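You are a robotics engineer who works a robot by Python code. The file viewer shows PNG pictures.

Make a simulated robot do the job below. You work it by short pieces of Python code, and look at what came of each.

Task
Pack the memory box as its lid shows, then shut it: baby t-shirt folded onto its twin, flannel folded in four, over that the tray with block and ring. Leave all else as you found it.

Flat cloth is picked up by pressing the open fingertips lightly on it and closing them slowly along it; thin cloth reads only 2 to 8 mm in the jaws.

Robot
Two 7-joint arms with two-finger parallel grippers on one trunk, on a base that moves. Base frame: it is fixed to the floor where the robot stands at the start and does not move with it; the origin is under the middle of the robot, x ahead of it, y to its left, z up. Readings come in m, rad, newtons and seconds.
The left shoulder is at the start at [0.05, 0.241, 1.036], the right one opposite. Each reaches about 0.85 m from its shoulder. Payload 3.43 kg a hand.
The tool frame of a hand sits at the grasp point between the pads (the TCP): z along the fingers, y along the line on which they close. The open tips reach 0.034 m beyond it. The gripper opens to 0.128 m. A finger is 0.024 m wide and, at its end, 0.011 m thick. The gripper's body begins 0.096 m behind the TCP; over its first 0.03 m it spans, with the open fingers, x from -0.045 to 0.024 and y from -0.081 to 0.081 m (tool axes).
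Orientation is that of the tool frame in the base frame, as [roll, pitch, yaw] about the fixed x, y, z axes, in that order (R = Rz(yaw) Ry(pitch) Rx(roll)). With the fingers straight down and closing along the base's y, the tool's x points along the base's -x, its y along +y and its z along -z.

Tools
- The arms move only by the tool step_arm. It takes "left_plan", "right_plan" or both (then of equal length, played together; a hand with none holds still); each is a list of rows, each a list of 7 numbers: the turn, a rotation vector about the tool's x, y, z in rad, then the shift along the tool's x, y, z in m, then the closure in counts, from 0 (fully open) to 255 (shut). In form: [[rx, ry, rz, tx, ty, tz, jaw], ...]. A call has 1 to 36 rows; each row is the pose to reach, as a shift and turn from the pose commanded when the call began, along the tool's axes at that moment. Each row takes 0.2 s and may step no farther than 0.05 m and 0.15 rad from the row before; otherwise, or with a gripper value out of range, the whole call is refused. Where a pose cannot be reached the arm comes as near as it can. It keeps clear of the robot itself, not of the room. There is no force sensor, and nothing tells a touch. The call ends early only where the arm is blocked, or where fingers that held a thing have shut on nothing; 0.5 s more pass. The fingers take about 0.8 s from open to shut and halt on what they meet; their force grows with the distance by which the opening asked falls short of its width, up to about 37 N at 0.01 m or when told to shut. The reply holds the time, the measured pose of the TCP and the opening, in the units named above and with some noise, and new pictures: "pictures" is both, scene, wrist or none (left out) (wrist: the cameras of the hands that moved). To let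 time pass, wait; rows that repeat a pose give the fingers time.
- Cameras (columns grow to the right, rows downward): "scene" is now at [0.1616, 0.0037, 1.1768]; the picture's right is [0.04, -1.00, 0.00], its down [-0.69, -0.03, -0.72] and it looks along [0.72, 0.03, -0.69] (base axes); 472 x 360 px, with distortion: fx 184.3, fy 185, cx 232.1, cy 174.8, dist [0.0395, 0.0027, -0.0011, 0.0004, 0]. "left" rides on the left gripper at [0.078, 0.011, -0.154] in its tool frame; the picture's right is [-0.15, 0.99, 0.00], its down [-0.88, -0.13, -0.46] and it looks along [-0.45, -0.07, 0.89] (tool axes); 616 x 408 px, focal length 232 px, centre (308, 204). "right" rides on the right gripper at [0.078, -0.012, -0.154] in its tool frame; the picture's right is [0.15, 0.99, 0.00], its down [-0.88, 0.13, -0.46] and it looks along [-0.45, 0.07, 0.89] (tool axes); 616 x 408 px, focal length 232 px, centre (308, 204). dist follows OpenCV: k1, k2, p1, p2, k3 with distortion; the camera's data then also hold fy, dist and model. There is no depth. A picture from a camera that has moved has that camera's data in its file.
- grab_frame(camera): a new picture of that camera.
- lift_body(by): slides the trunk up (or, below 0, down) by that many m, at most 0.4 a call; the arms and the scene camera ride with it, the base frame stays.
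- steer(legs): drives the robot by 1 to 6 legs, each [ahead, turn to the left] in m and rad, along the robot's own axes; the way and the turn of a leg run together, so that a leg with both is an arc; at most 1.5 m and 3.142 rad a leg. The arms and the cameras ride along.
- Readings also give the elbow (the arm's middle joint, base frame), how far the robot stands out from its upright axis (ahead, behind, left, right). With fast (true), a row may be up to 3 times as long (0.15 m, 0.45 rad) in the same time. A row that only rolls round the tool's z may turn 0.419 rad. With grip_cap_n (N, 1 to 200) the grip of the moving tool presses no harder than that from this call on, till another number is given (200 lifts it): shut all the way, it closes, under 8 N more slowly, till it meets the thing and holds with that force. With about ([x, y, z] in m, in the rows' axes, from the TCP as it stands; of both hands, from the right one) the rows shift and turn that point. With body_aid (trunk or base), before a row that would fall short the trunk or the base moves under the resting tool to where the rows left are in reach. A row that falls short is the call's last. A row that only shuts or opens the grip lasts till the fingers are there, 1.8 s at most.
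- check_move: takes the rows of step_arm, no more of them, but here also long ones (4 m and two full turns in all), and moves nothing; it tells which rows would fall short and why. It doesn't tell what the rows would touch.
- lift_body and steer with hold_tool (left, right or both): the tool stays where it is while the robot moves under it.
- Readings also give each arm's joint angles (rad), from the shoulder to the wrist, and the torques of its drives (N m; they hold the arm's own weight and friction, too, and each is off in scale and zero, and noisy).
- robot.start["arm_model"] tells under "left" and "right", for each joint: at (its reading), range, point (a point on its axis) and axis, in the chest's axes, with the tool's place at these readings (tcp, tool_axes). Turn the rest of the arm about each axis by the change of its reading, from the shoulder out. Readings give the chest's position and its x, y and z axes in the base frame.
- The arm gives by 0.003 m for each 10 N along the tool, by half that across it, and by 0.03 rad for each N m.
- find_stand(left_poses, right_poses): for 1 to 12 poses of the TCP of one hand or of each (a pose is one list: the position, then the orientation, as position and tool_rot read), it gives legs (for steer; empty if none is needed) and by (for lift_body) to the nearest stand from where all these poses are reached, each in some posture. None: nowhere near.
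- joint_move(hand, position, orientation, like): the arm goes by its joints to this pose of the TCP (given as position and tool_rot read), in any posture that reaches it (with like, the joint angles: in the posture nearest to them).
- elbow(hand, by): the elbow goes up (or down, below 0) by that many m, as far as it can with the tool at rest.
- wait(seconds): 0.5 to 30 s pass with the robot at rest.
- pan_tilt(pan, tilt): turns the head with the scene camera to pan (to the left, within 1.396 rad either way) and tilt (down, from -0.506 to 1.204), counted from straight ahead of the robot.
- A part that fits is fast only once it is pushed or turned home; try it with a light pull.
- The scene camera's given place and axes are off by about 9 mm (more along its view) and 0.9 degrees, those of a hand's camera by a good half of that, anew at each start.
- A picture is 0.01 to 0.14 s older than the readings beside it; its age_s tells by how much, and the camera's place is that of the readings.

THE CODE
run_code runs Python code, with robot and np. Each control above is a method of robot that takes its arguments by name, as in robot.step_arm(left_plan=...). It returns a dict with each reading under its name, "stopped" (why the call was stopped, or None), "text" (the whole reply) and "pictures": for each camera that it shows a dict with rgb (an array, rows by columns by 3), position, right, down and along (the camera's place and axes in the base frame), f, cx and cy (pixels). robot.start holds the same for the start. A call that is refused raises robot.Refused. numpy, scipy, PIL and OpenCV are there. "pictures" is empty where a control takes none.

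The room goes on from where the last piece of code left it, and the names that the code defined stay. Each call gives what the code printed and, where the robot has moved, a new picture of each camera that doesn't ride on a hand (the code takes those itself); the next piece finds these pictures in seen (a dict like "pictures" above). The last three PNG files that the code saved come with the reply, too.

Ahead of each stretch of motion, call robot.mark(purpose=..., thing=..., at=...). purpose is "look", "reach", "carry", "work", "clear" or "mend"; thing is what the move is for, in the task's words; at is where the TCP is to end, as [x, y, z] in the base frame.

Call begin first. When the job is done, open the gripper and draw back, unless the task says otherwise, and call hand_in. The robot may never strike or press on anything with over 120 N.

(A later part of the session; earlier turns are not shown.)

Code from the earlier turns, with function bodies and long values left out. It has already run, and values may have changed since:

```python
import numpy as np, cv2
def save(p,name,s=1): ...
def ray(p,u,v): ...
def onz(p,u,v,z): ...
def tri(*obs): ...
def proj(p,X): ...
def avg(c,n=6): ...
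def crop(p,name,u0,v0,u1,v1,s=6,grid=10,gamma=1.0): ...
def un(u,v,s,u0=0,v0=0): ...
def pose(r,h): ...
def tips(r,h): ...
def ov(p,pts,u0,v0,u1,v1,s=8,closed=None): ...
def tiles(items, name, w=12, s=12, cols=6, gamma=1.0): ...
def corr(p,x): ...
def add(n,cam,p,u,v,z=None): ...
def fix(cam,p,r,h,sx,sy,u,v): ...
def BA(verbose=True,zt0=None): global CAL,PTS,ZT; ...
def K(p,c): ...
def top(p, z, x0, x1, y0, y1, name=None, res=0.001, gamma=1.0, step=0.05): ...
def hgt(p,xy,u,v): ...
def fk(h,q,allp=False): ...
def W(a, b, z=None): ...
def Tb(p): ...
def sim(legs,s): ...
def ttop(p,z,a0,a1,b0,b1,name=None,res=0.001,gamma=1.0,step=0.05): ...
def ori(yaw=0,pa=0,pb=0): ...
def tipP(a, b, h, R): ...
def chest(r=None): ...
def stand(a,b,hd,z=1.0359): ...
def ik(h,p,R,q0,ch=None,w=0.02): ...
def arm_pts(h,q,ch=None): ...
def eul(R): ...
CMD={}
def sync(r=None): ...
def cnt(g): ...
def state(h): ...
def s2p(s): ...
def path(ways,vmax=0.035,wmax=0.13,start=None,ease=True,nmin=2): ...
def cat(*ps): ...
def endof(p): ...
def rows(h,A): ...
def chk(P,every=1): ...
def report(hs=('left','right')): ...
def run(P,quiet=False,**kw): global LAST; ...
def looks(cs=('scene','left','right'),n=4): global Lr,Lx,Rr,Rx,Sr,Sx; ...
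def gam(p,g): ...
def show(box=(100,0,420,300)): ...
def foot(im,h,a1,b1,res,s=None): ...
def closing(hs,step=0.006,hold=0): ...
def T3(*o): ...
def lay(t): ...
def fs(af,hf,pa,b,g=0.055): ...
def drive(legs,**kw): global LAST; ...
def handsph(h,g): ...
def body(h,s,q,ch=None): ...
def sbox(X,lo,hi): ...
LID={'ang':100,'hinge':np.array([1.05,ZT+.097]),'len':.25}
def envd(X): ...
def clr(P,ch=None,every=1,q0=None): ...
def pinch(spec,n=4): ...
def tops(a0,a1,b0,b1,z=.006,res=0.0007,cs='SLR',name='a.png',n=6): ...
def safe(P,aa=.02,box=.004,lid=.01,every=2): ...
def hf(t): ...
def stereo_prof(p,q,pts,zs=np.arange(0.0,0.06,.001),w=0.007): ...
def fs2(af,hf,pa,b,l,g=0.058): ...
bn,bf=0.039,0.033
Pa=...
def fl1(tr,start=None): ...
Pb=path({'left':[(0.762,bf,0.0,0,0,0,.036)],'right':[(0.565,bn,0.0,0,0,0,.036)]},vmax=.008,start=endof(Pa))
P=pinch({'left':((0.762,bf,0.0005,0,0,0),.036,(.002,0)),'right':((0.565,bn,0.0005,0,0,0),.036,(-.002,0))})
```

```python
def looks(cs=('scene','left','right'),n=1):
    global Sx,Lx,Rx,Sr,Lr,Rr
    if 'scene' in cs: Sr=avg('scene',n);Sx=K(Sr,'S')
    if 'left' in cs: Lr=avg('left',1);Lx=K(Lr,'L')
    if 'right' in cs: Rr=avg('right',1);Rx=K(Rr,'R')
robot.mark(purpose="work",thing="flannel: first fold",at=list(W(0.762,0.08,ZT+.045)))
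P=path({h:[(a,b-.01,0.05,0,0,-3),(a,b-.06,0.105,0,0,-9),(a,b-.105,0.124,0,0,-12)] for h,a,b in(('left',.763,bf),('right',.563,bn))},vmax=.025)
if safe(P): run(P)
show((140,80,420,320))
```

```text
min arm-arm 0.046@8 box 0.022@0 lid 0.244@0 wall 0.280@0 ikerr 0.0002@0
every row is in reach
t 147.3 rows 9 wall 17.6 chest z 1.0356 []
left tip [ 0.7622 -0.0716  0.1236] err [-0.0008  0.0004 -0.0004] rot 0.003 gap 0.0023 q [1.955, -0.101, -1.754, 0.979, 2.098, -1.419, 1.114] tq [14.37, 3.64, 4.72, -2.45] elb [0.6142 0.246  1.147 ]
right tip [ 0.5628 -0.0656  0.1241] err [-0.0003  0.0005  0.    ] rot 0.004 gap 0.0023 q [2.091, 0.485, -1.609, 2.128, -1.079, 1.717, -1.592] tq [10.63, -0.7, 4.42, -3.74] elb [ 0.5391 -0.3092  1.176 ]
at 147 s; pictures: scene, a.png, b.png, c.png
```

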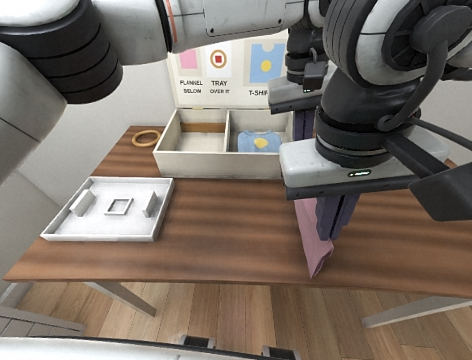

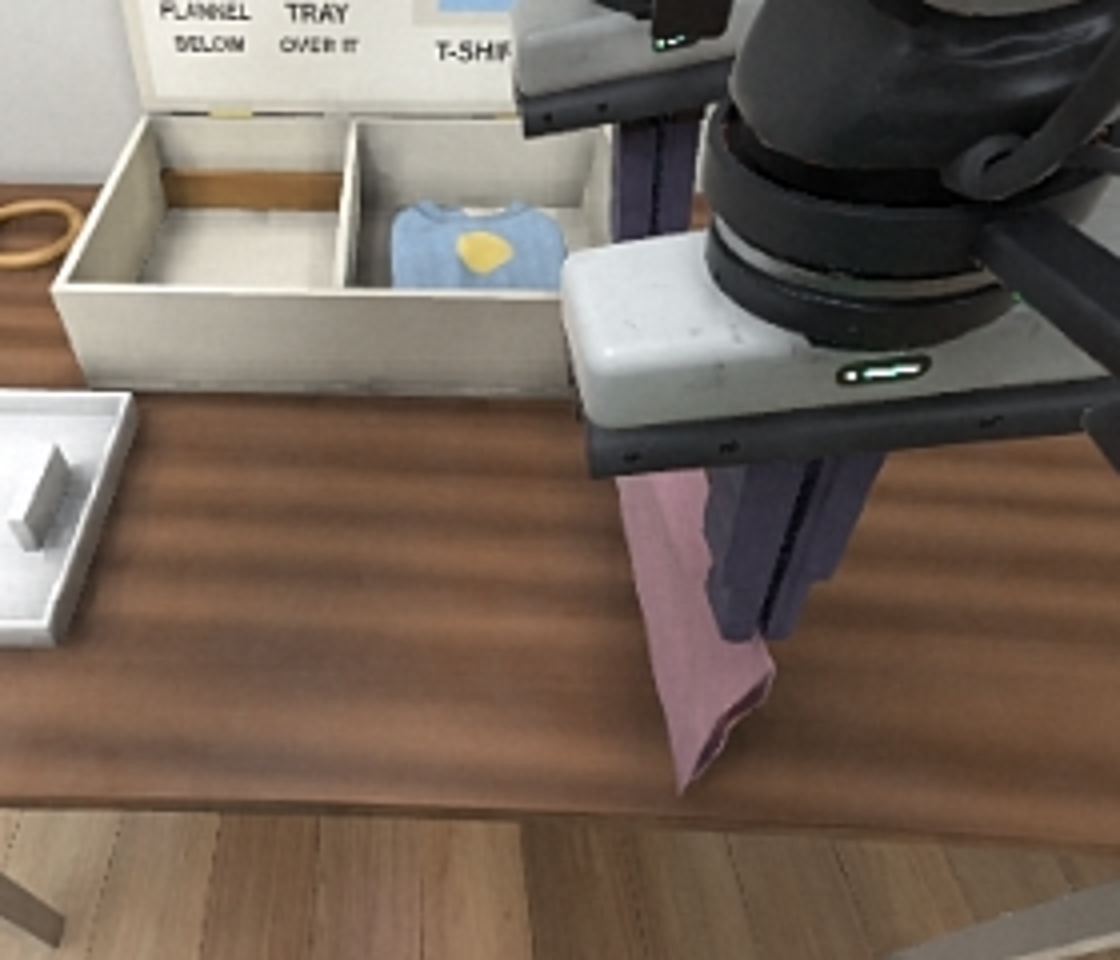

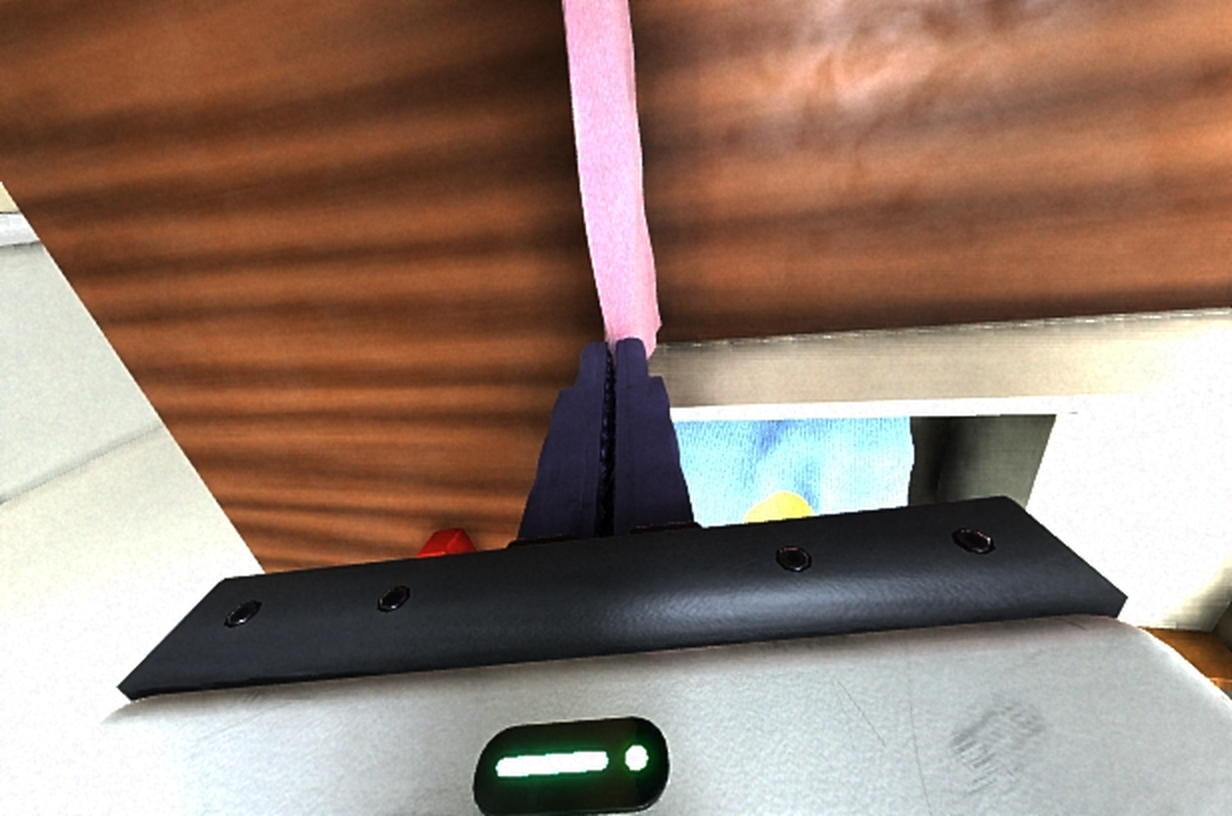

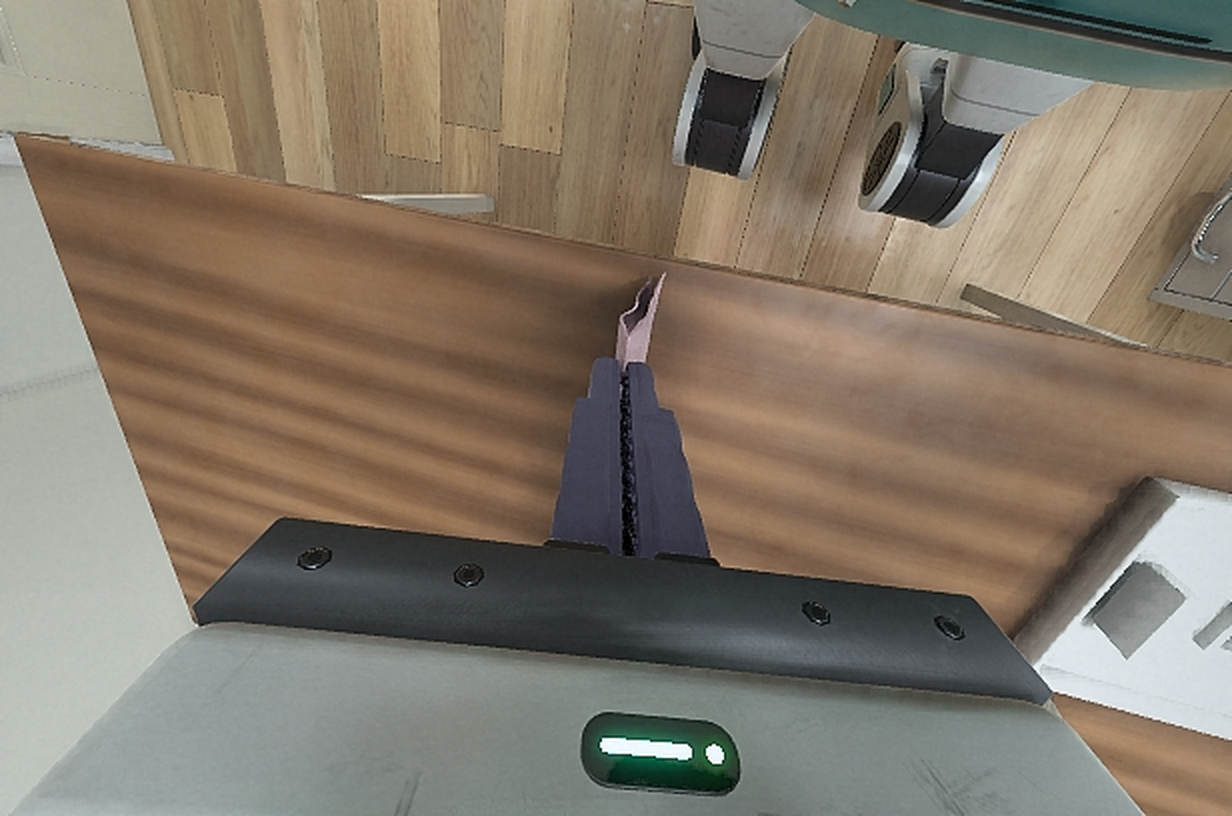

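```python
print(T3((Sx,310,279),(Rx,332.5,135.5)))
P=path({h:[(a,b-.075,0.108,0,0,-13),(a,b-.02,0.072,0,0,-.7*t),(a,b+.02,0.034,0,0,-.9*t),(a,b+.042,0.011,0,0,-t)] for h,a,b,t in(('left',.763,bf,32),('right',.563,bn-.004,30))},vmax=.02,wmax=.08)
if safe(P): run(P)
show((140,80,420,320))
```

```text
(array([ 0.5295, -0.0646,  0.0077]), array([0.0002, 0.0002]))
min arm-arm 0.046@11 box 0.010@11 lid 0.241@11 wall 0.281@0 ikerr 0.0002@11
every row is in reach
t 151.5 rows 12 wall 24.9 chest z 1.0363 []
left tip [0.7628 0.0748 0.0113] err [-0.0002 -0.0001  0.0003] rot 0.002 gap 0.0023 q [1.712, 0.639, -1.82, 1.66, 2.0, -0.923, 0.927] tq [13.18, -0.1, 7.1, -0.8] elb [0.6016 0.4669 1.068 ]
right tip [0.5628 0.0768 0.0104] err [-0.0002 -0.0002 -0.0006] rot 0.004 gap 0.0023 q [1.84, -0.3, -1.81, 1.569, -1.22, 1.78, -1.412] tq [10.99, 2.26, 5.7, -1.87] elb [ 0.5893 -0.0745  1.109 ]
at 152 s; pictures: scene, a.png, b.png, c.png
```

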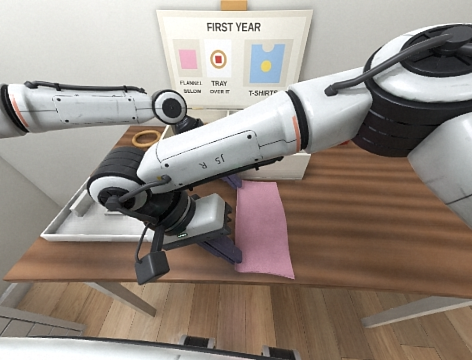

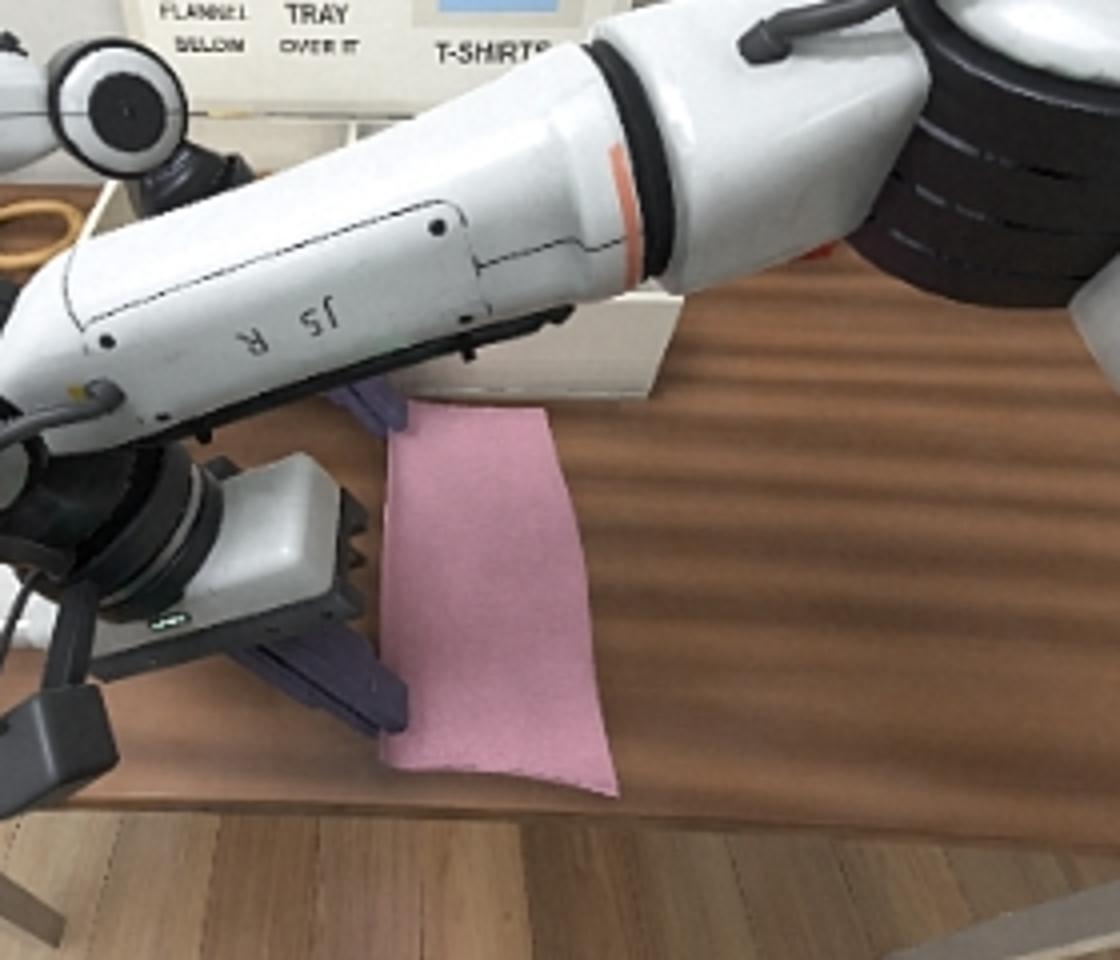

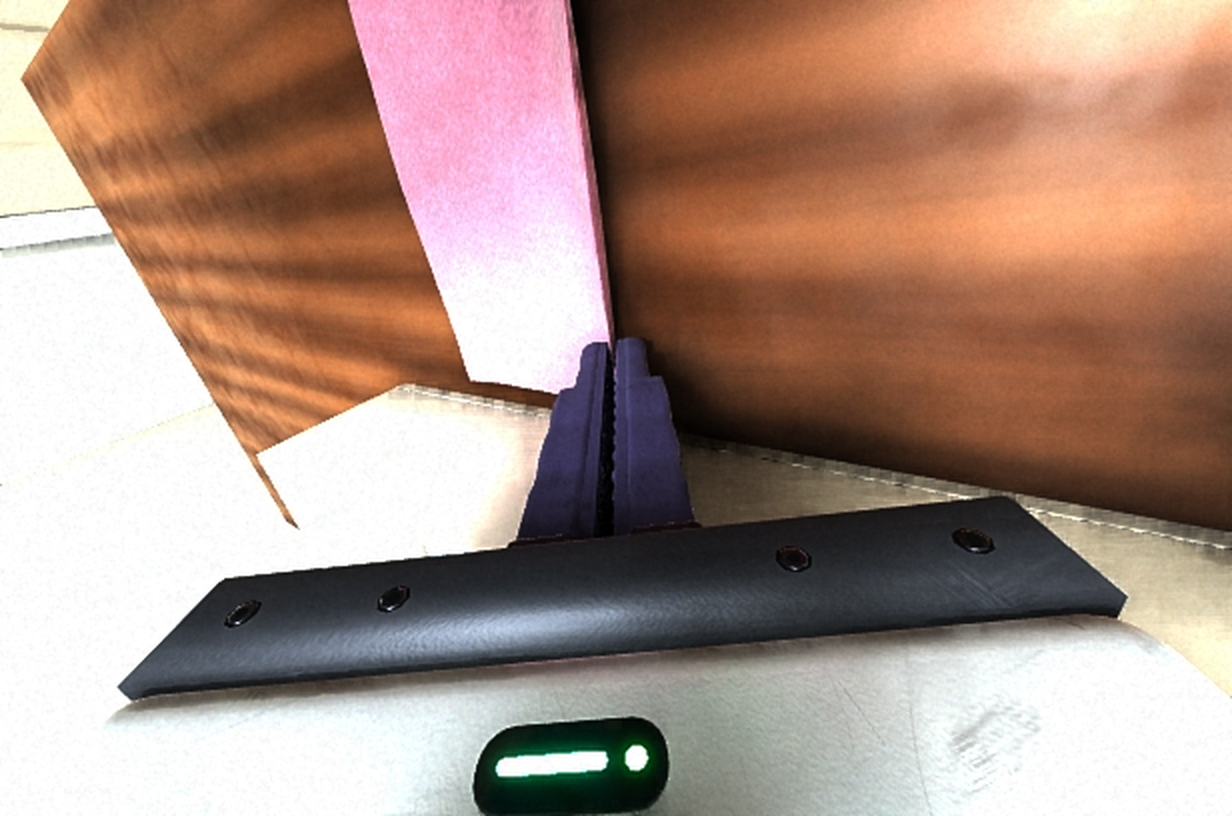

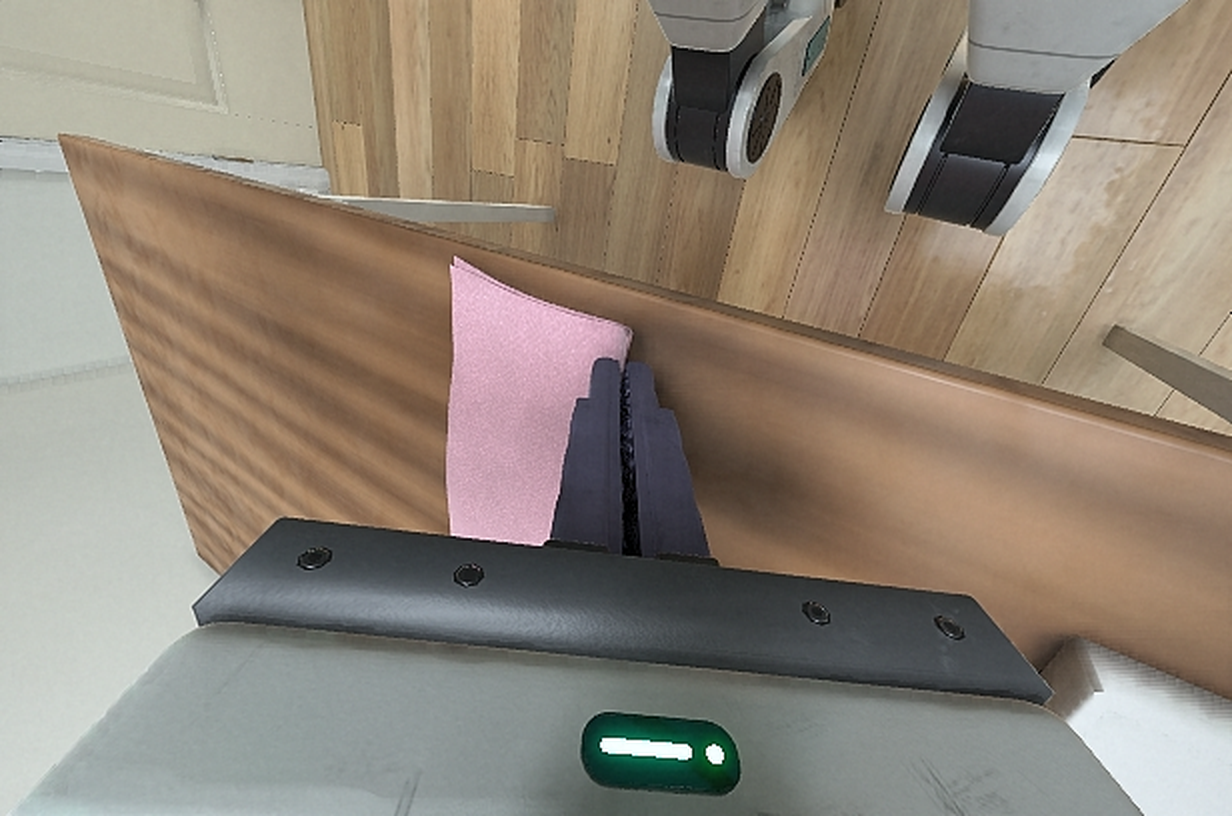

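```python
robot.mark(purpose="clear",thing="flannel",at=list(W(0.763,0.1,ZT+.08)))
P0={h:np.array([[a,b+.002,0.013,0,0,-t,.014],[a,b+.006,0.016,0,0,-t,.024],[a,b+.012,0.02,0,0,-t+1,.028],[a,b+.018,0.028,0,0,-t+3,.03]]) for h,a,b,t in(('left',.763,0.075,32),('right',.563,0.077,30))}
P1=path({'left':[(0.755,0.11,0.055,-3,0,-24,.034),(0.72,0.115,0.065,-35,0,-17,.038),(0.64,0.09,0.06,-85,0,-12,.04),(0.605,0.04,0.05,-98,0,-11,.04)],
         'right':[(0.565,0.04,0.055,-3,0,-14,.034),(0.575,-0.07,0.06,-35,0,4,.038),(0.59,-0.095,0.055,-85,0,10,.04),(0.592,-0.07,0.05,-98,0,11,.04)]},start=endof(P0),vmax=.04,wmax=.14)
P=cat(P0,P1)
if safe(P,aa=.015,every=1):
    run(P0);robot.mark(purpose="reach",thing="flannel (middle of the doubled strip)",at=list(W(0.66,0.078,ZT+.04)));run(P1)
    drive([[0.06,0.15]]);report()
    tops(0.5,0.82,-0.10,0.16,0.004,0.0005,n=3);save(Sx,'b.png',2)
```

```text
min arm-arm 0.036@20 box 0.011@0 lid 0.241@0 wall 0.281@0 ikerr 0.0002@20
every row is in reach
t 153.4 rows 4 wall 9.6 chest z 1.0369 []
left tip [0.7628 0.0928 0.0285] err [-0.0002 -0.0002  0.0005] rot 0.001 gap 0.0311 q [1.768, 0.654, -1.822, 1.667, 2.007, -1.0, 0.944] tq [12.54, -1.08, 6.65, -1.02] elb [0.5971 0.4715 1.083 ]
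right tip [0.563  0.0945 0.0282] err [ 0.0001 -0.0005  0.0002] rot 0.005 gap 0.0283 q [1.827, -0.295, -1.73, 1.545, -1.239, 1.817, -1.41] tq [10.33, 2.19, 5.44, -2.49] elb [ 0.5894 -0.0755  1.108 ]
t 157.3 rows 17 wall 2.7 chest z 1.0363 []
left tip [0.6045 0.0401 0.0504] err [-0.0006  0.0001  0.0004] rot 0.006 gap 0.04 q [1.895, 0.368, -1.693, 2.03, 1.815, -1.248, -0.009] tq [10.57, 1.15, 5.93, -1.09] elb [0.62   0.3894 1.128 ]
right tip [ 0.5917 -0.0699  0.0499] err [-0.0003  0.0001 -0.0001] rot 0.001 gap 0.0405 q [1.878, 0.876, -1.691, 2.25, -1.293, 1.354, -0.145] tq [10.43, -1.31, 5.52, -2.05] elb [ 0.4901 -0.405   1.098 ]
None base [0.3263 0.0787 1.0363] hd 0.08399999999999999 t 158.5
left tip [0.6657 0.0913 0.0499] err [0. 0. 0.] rot 0.0 gap 0.04 q [1.894, 0.367, -1.693, 2.028, 1.815, -1.248, -0.01] tq [11.36, -0.05, 5.81, -1.87] elb [0.6287 0.4387 1.128 ]
right tip [ 0.6695 -0.0194  0.05  ] err [0. 0. 0.] rot 0.0 gap 0.0405 q [1.876, 0.878, -1.691, 2.248, -1.293, 1.354, -0.15] tq [10.41, -1.36, 5.14, -2.26] elb [ 0.6185 -0.365   1.098 ]
at 158 s; pictures: scene, a.png, b.png
```

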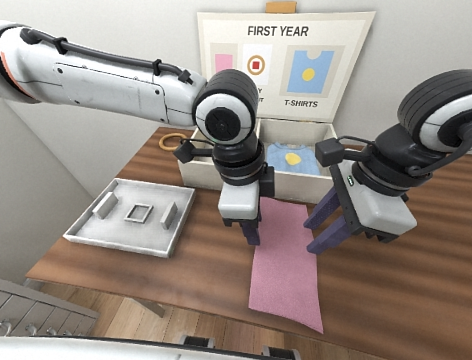

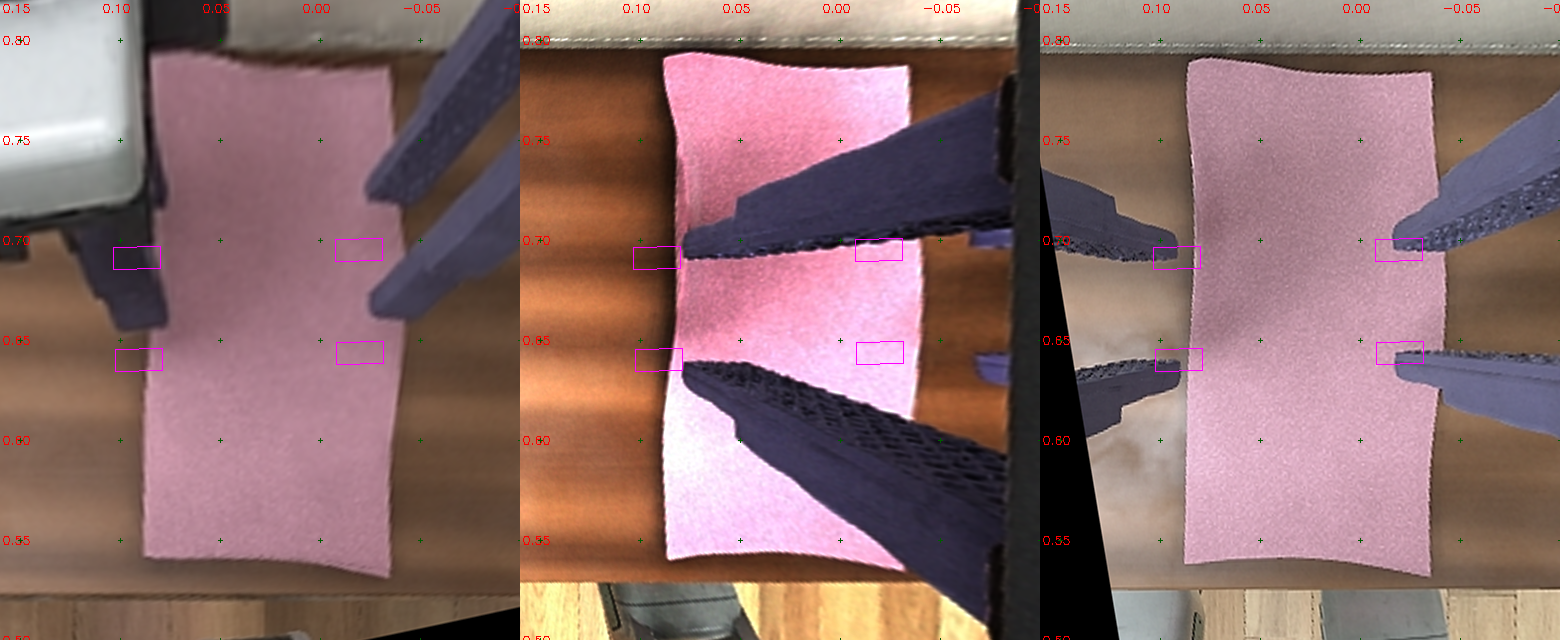

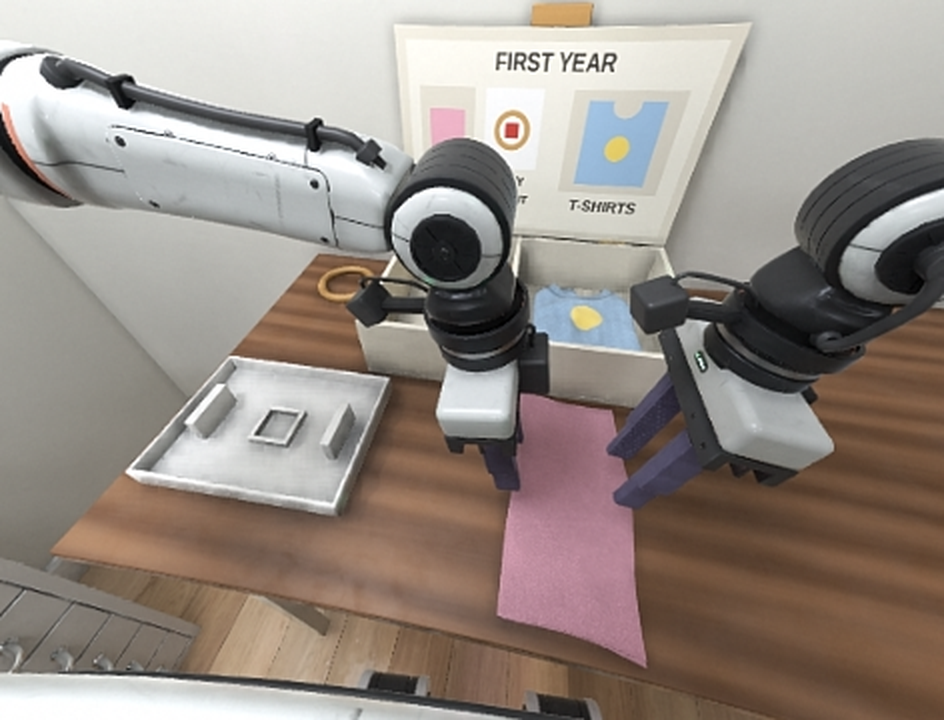

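```python
report()
looks('SLR',1); show()
```

```text
left tip [0.6657 0.0913 0.0499] err [0. 0. 0.] rot 0.0 gap 0.04 q [1.894, 0.367, -1.693, 2.028, 1.815, -1.248, -0.01] tq [11.36, -0.05, 5.81, -1.87] elb [0.6287 0.4387 1.128 ]
right tip [ 0.6695 -0.0194  0.05  ] err [0. 0. 0.] rot 0.0 gap 0.0405 q [1.876, 0.878, -1.691, 2.248, -1.293, 1.354, -0.15] tq [10.41, -1.36, 5.14, -2.26] elb [ 0.6185 -0.365   1.098 ]
at 158 s; pictures: a.png, b.png, c.png
```

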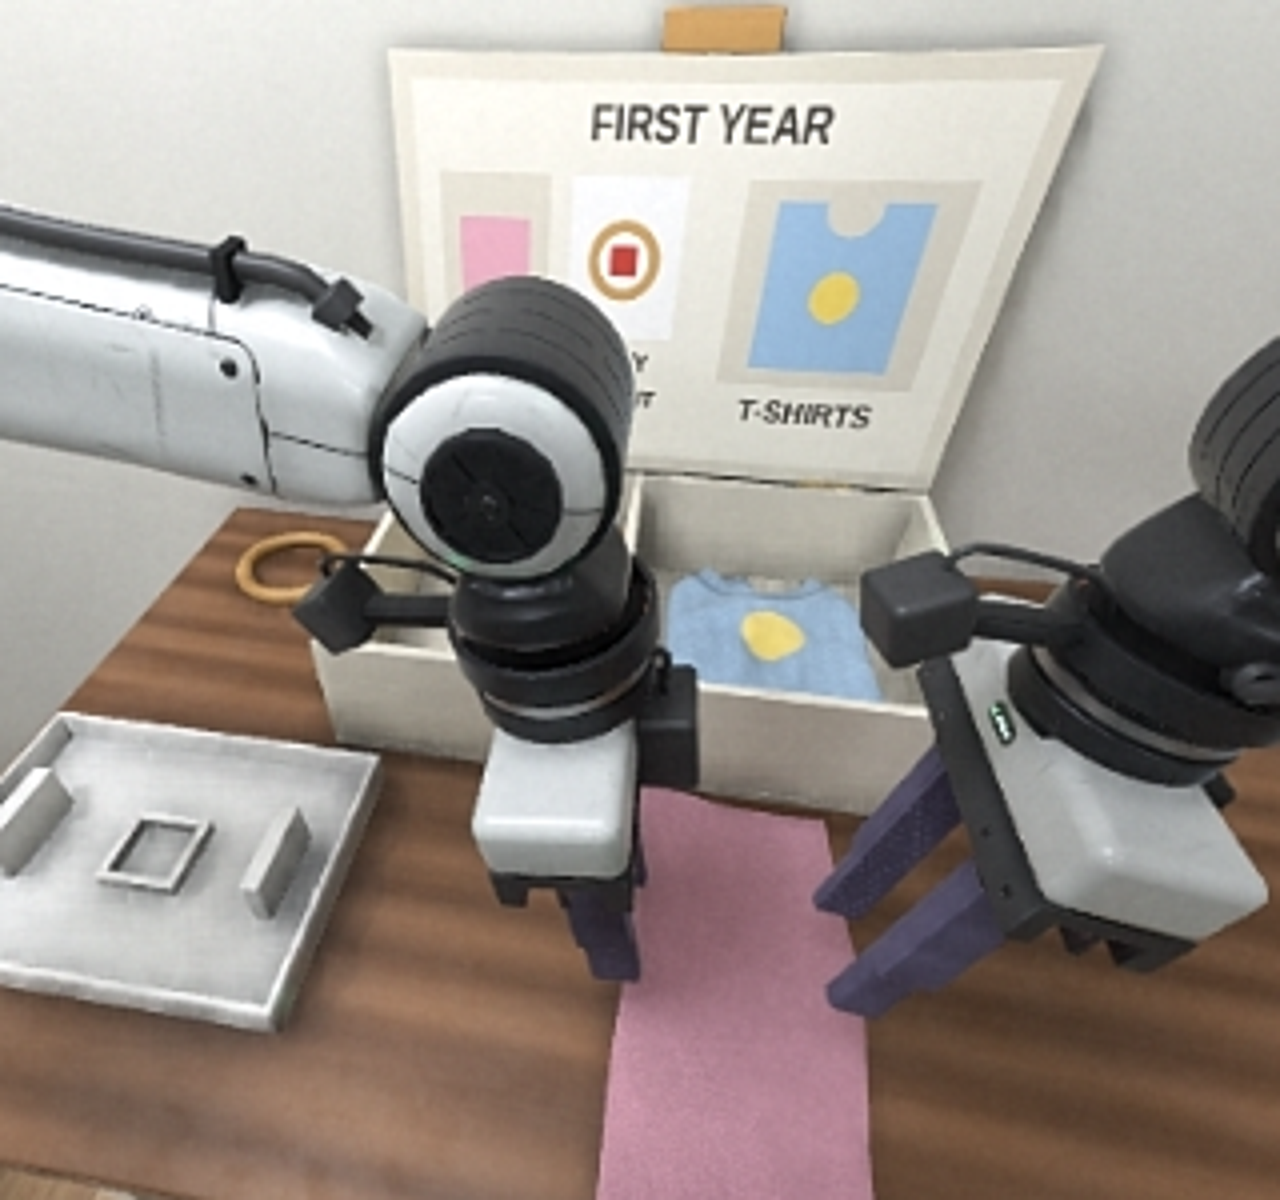

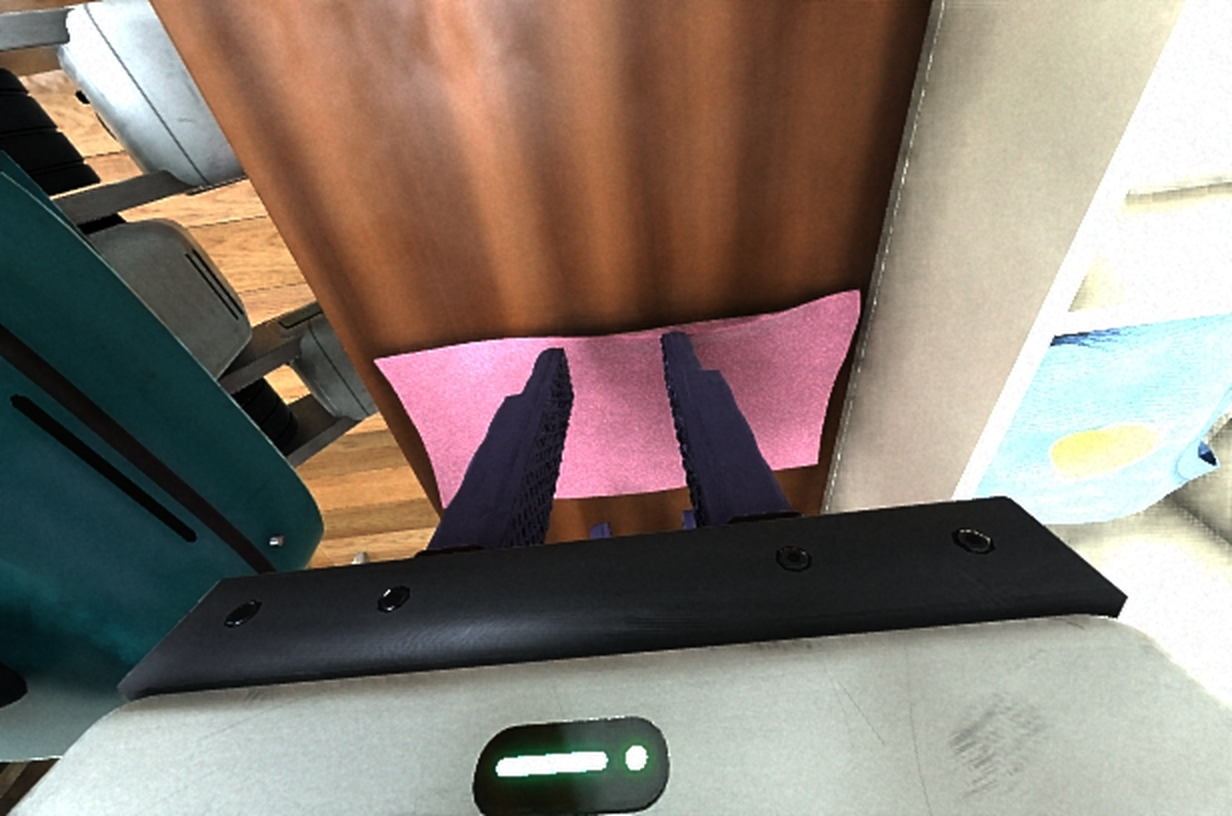

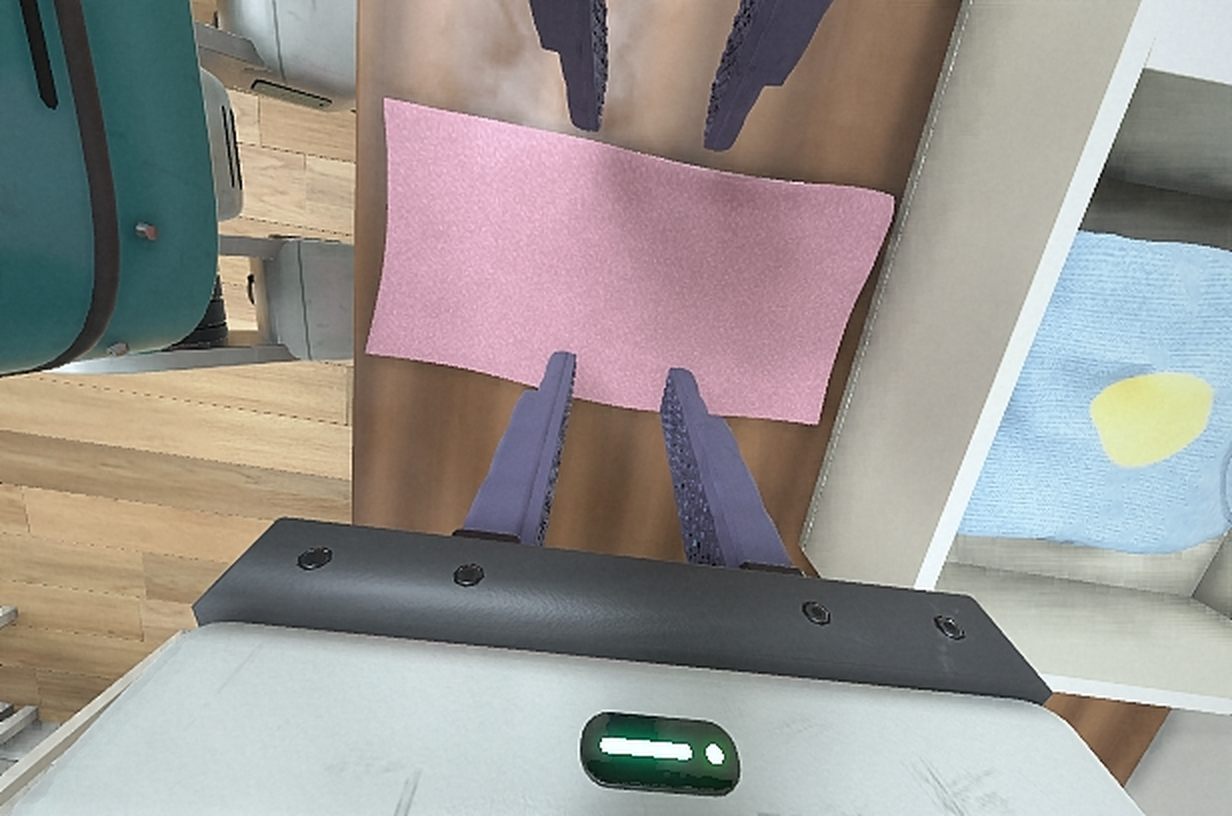

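```python
print(LID)
tops(0.50,0.82,-0.09,0.13,z=.004,res=.0005,n=1)
```

```text
{'ang': 98.3, 'hinge': array([1.05  , 0.8754]), 'len': 0.256}
at 158 s; pictures: a.png
```

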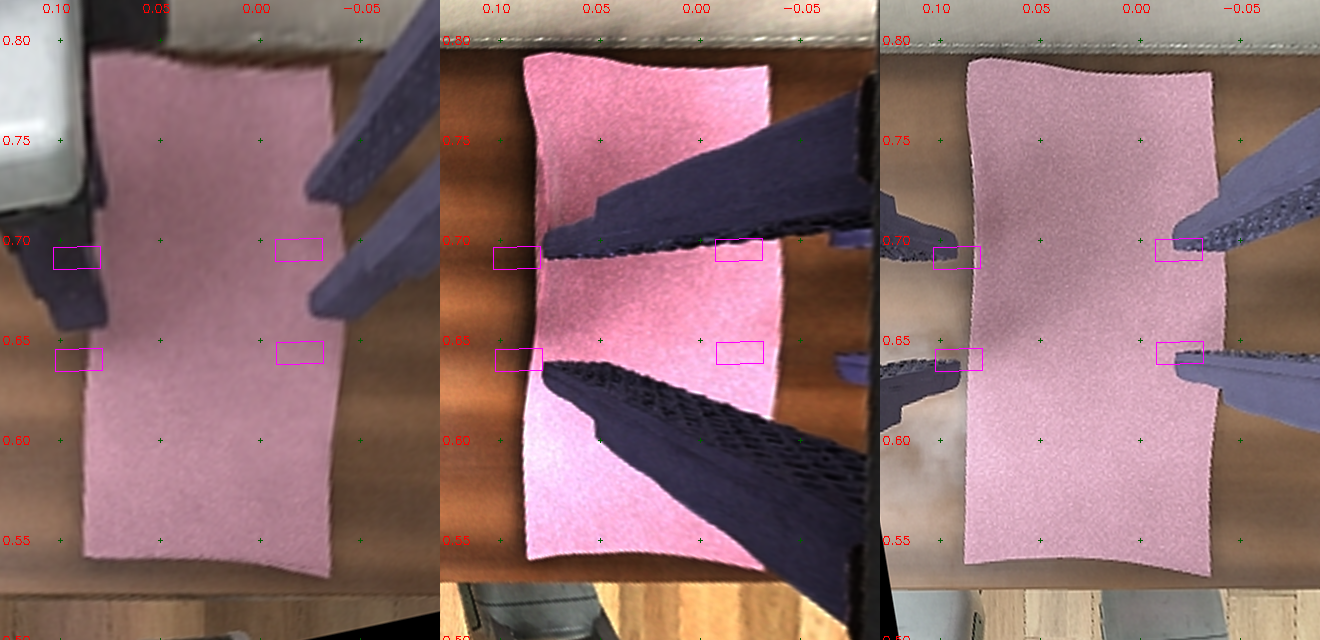

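```python
GL=(0.663,0.067,0.0045,-90,0,-11);GR=(0.660,-0.027,0.0045,-90,0,11)
P1=path({'left':[(0.663,0.069,0.025,-90,0,-11,.04),GL+(.04,)],'right':[(0.660,-0.027,0.025,-90,0,11,.04),GR+(.04,)]},vmax=.014)
print(len(P1['left']),safe(P1))
def both(a,b,h,pa,g=0.,sp=.094,lean=11):
    return {'left':(a,b+sp/2,h,-90,pa,-lean,g),'right':(a,b-sp/2,h,-90,pa,lean,g)}
def ways(L): return {h:[x[h] for x in L] for h in('left','right')}
st={'left':np.r_[GL,0],'right':np.r_[GR,0]}
Pc=path(ways([both(.662,.02,.13,0),both(.70,.06,.22,10),both(.82,.19,.24,25),both(.95,.208,.21,36),both(1.0,.208,.135,40)]),start=st)
Pl=path(ways([both(.985,.208,.10,38),both(.95,.208,.06,33),both(.915,.208,.032,26),both(.885,.208,.017,20)]),start=endof(Pc),vmax=.02)
print(clr(Pc,every=2));print(clr(Pl))
chk(cat(Pc,Pl),3)
```

```text
min arm-arm 0.021@5 box 0.070@5 lid 0.306@0 wall 0.346@0 ikerr 0.0001@0
every row is in reach
6 True
min arm-arm 0.014@20 box 0.051@20 lid 0.048@20 wall 0.092@20 ikerr 0.0002@4
[[ 0.      0.0207  0.0779  0.3099  0.3543  0.    ]
 [ 2.      0.0208  0.1203  0.3192  0.3549  0.0001]
 [ 4.      0.0208  0.1343  0.3283  0.3544  0.0002]
 [ 6.      0.0205  0.1504  0.3321  0.3489  0.0002]
 [ 8.      0.0198  0.1496  0.3188  0.331   0.0001]
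 [10.      0.0191  0.1432  0.2951  0.3057  0.0001]
 [12.      0.0183  0.1391  0.2498  0.2714  0.0001]
 [14.      0.0171  0.1367  0.1862  0.2173  0.    ]
 [16.      0.016   0.1208  0.1215  0.1545  0.0001]
 [18.      0.0148  0.0796  0.0693  0.1082  0.0001]
 [20.      0.0144  0.0507  0.0483  0.0923  0.    ]]
min arm-arm 0.014@0 box 0.016@8 lid 0.049@0 wall 0.094@0 ikerr 0.0001@0
[[ 0.      0.0145  0.0463  0.0494  0.0944  0.0001]
 [ 1.      0.0147  0.0394  0.0526  0.0996  0.    ]
 [ 2.      0.0151  0.034   0.0584  0.1078  0.    ]
 [ 3.      0.0155  0.0297  0.0686  0.1183  0.    ]
 [ 4.      0.016   0.0271  0.0825  0.1304  0.    ]
 [ 5.      0.0165  0.0245  0.0981  0.1432  0.    ]
 [ 6.      0.017   0.0214  0.1143  0.1564  0.    ]
 [ 7.      0.0177  0.0171  0.1299  0.1694  0.    ]
 [ 8.      0.0182  0.0161  0.1369  0.1763  0.    ]
 [ 9.      0.0187  0.0177  0.1418  0.1822  0.    ]
 [10.      0.0189  0.0176  0.1443  0.1852  0.0001]]
every row is in reach
at 158 s; pictures: scene
```

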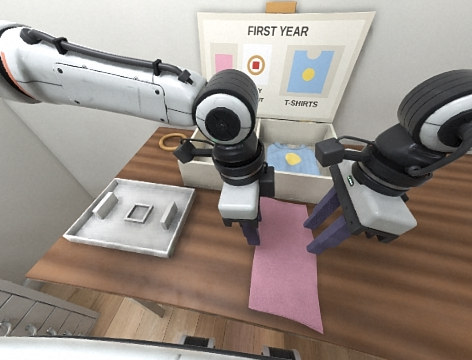

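```python
GL=(0.663,0.069,0.005,-90,0,-11);GR=(0.660,-0.025,0.005,-90,0,11)
P1=path({'left':[(0.663,0.071,0.025,-90,0,-11,.04),GL+(.04,)],'right':[(0.660,-0.025,0.025,-90,0,11,.04),GR+(.04,)]},vmax=.014)
if safe(P1):
    robot.mark(purpose='reach',thing='flannel',at=[float(x) for x in s2p(GL)[0]])
    run(P1)
tops(0.50,0.82,-0.09,0.13,z=.004,res=.0005,n=1,name='d.png');save(gam(Lx,2),'b.png',2);save(Rx,'c.png',2)
```

```text
min arm-arm 0.021@5 box 0.070@5 lid 0.306@0 wall 0.346@0 ikerr 0.0001@0
every row is in reach
t 160.2 rows 6 wall 7.3 chest z 1.0364 []
left tip [0.6635 0.0694 0.0061] err [0.0003 0.0004 0.0011] rot 0.008 gap 0.04 q [1.805, 0.286, -1.751, 1.984, 1.726, -1.189, 0.014] tq [10.3, 1.12, 5.28, -0.46] elb [0.6452 0.4163 1.103 ]
right tip [ 0.6599 -0.0247  0.0057] err [-0.0002  0.0002  0.0006] rot 0.005 gap 0.0363 q [1.789, 0.915, -1.758, 2.339, -1.47, 1.274, -0.082] tq [8.76, -1.23, 4.54, -0.99] elb [ 0.6154 -0.3734  1.077 ]
at 160 s; pictures: scene, d.png, b.png, c.png
```

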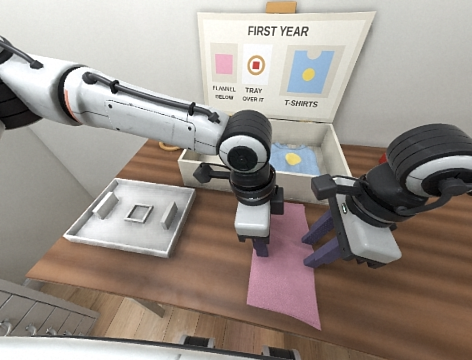

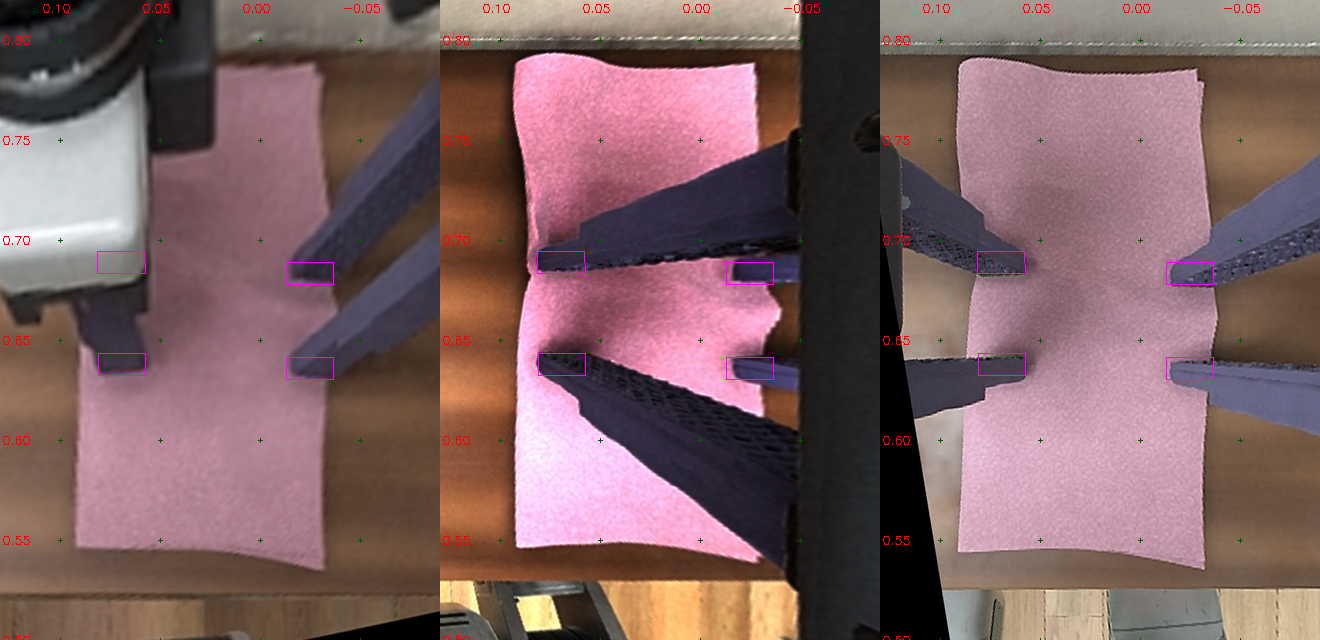

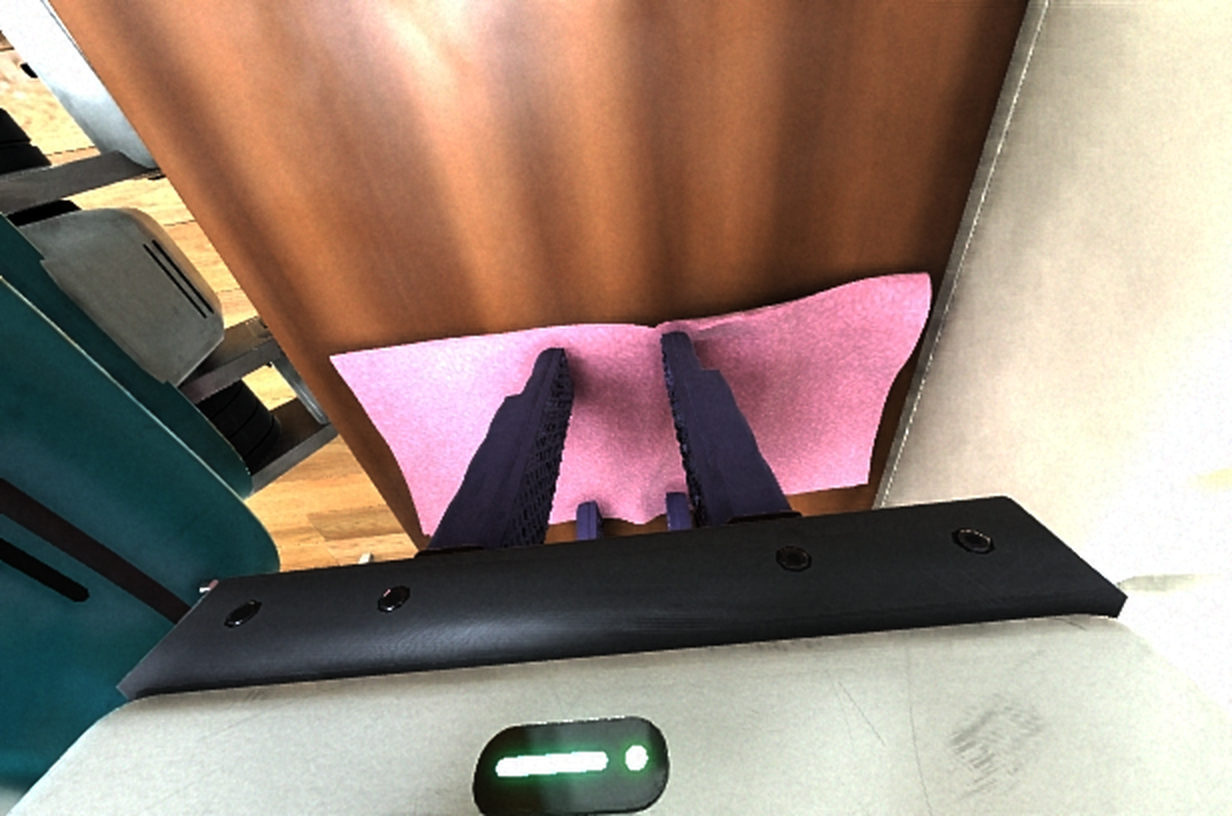

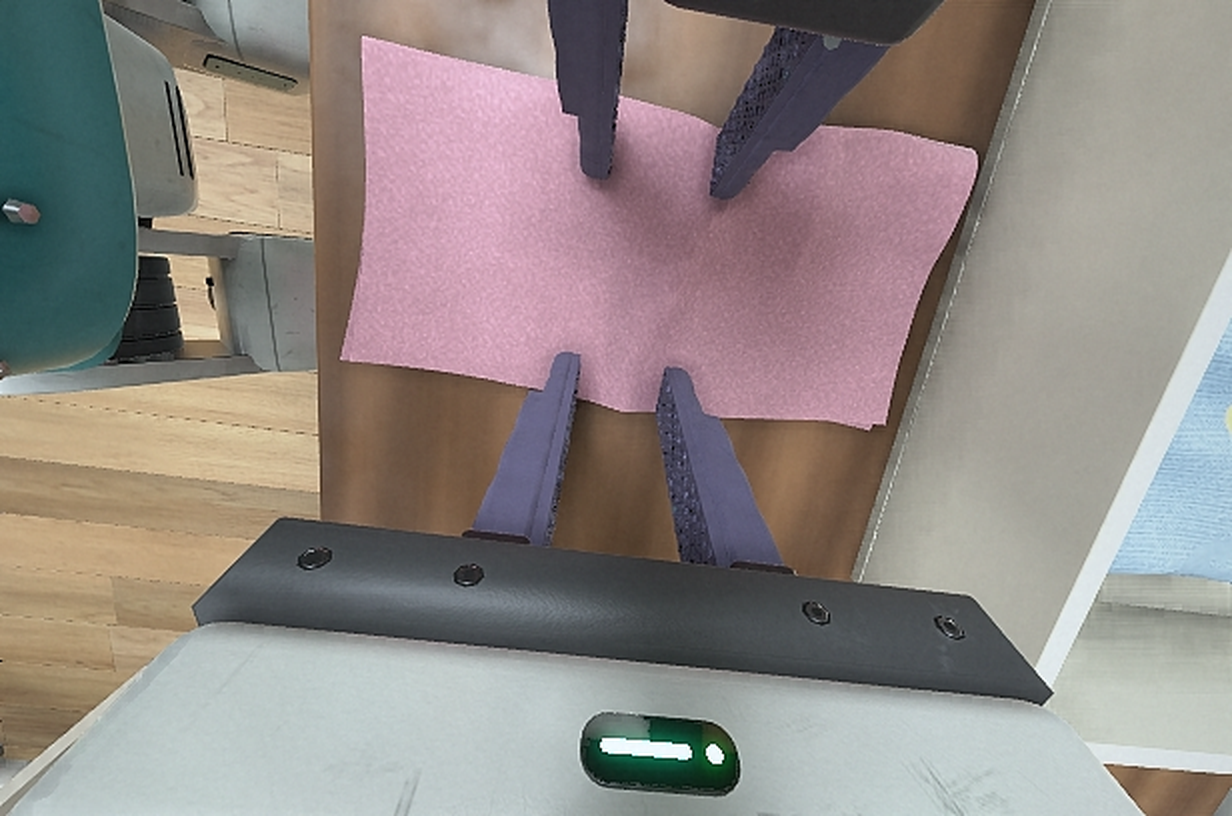

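```python
GL2=(0.663,0.069,0.0045,-90,0,-11);GR2=(0.660,-0.025,0.004,-90,0,11)
P=pinch({'left':(GL2,.04,(0,0)),'right':(GR2,.037,(0,0.001))},n=3)
print(P)
run(P)
tops(0.50,0.82,-0.09,0.13,z=.004,res=.0005,n=1,name='d.png');crop(Lx,'b.png',160,120,480,290,4,0,2);crop(Rx,'c.png',160,10,500,240,4,0)
```

```text
{'left': array([[  0.663 ,   0.069 ,   0.0045, -90.    ,   0.    , -11.    ,   0.031 ],
       [  0.663 ,   0.069 ,   0.0045, -90.    ,   0.    , -11.    ,   0.022 ],
       [  0.663 ,   0.069 ,   0.0045, -90.    ,   0.    , -11.    ,   0.013 ],
       [  0.663 ,   0.069 ,   0.0045, -90.    ,   0.    , -11.    ,   0.    ]]), 'right': array([[  0.66  ,  -0.0248,   0.004 , -90.    ,   0.    ,  11.    ,   0.029 ],
       [  0.66  ,  -0.0245,   0.004 , -90.    ,   0.    ,  11.    ,   0.021 ],
       [  0.66  ,  -0.0243,   0.004 , -90.    ,   0.    ,  11.    ,   0.013 ],
       [  0.66  ,  -0.024 ,   0.004 , -90.    ,   0.    ,  11.    ,   0.    ]])}
t 163.5 rows 4 wall 24.5 chest z 1.0364 []
left tip [0.6635 0.0688 0.0067] err [ 0.0003 -0.0001  0.0022] rot 0.005 gap 0.003 q [1.801, 0.286, -1.747, 1.981, 1.73, -1.192, 0.01] tq [9.58, 0.87, 4.19, -0.18] elb [0.6452 0.4163 1.102 ]
right tip [ 0.6599 -0.0242  0.0056] err [-0.     -0.0004  0.0015] rot 0.006 gap 0.0076 q [1.787, 0.913, -1.756, 2.335, -1.466, 1.274, -0.084] tq [8.71, -1.39, 4.3, -1.24] elb [ 0.6164 -0.3733  1.077 ]
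at 164 s; pictures: scene, d.png, b.png, c.png
```

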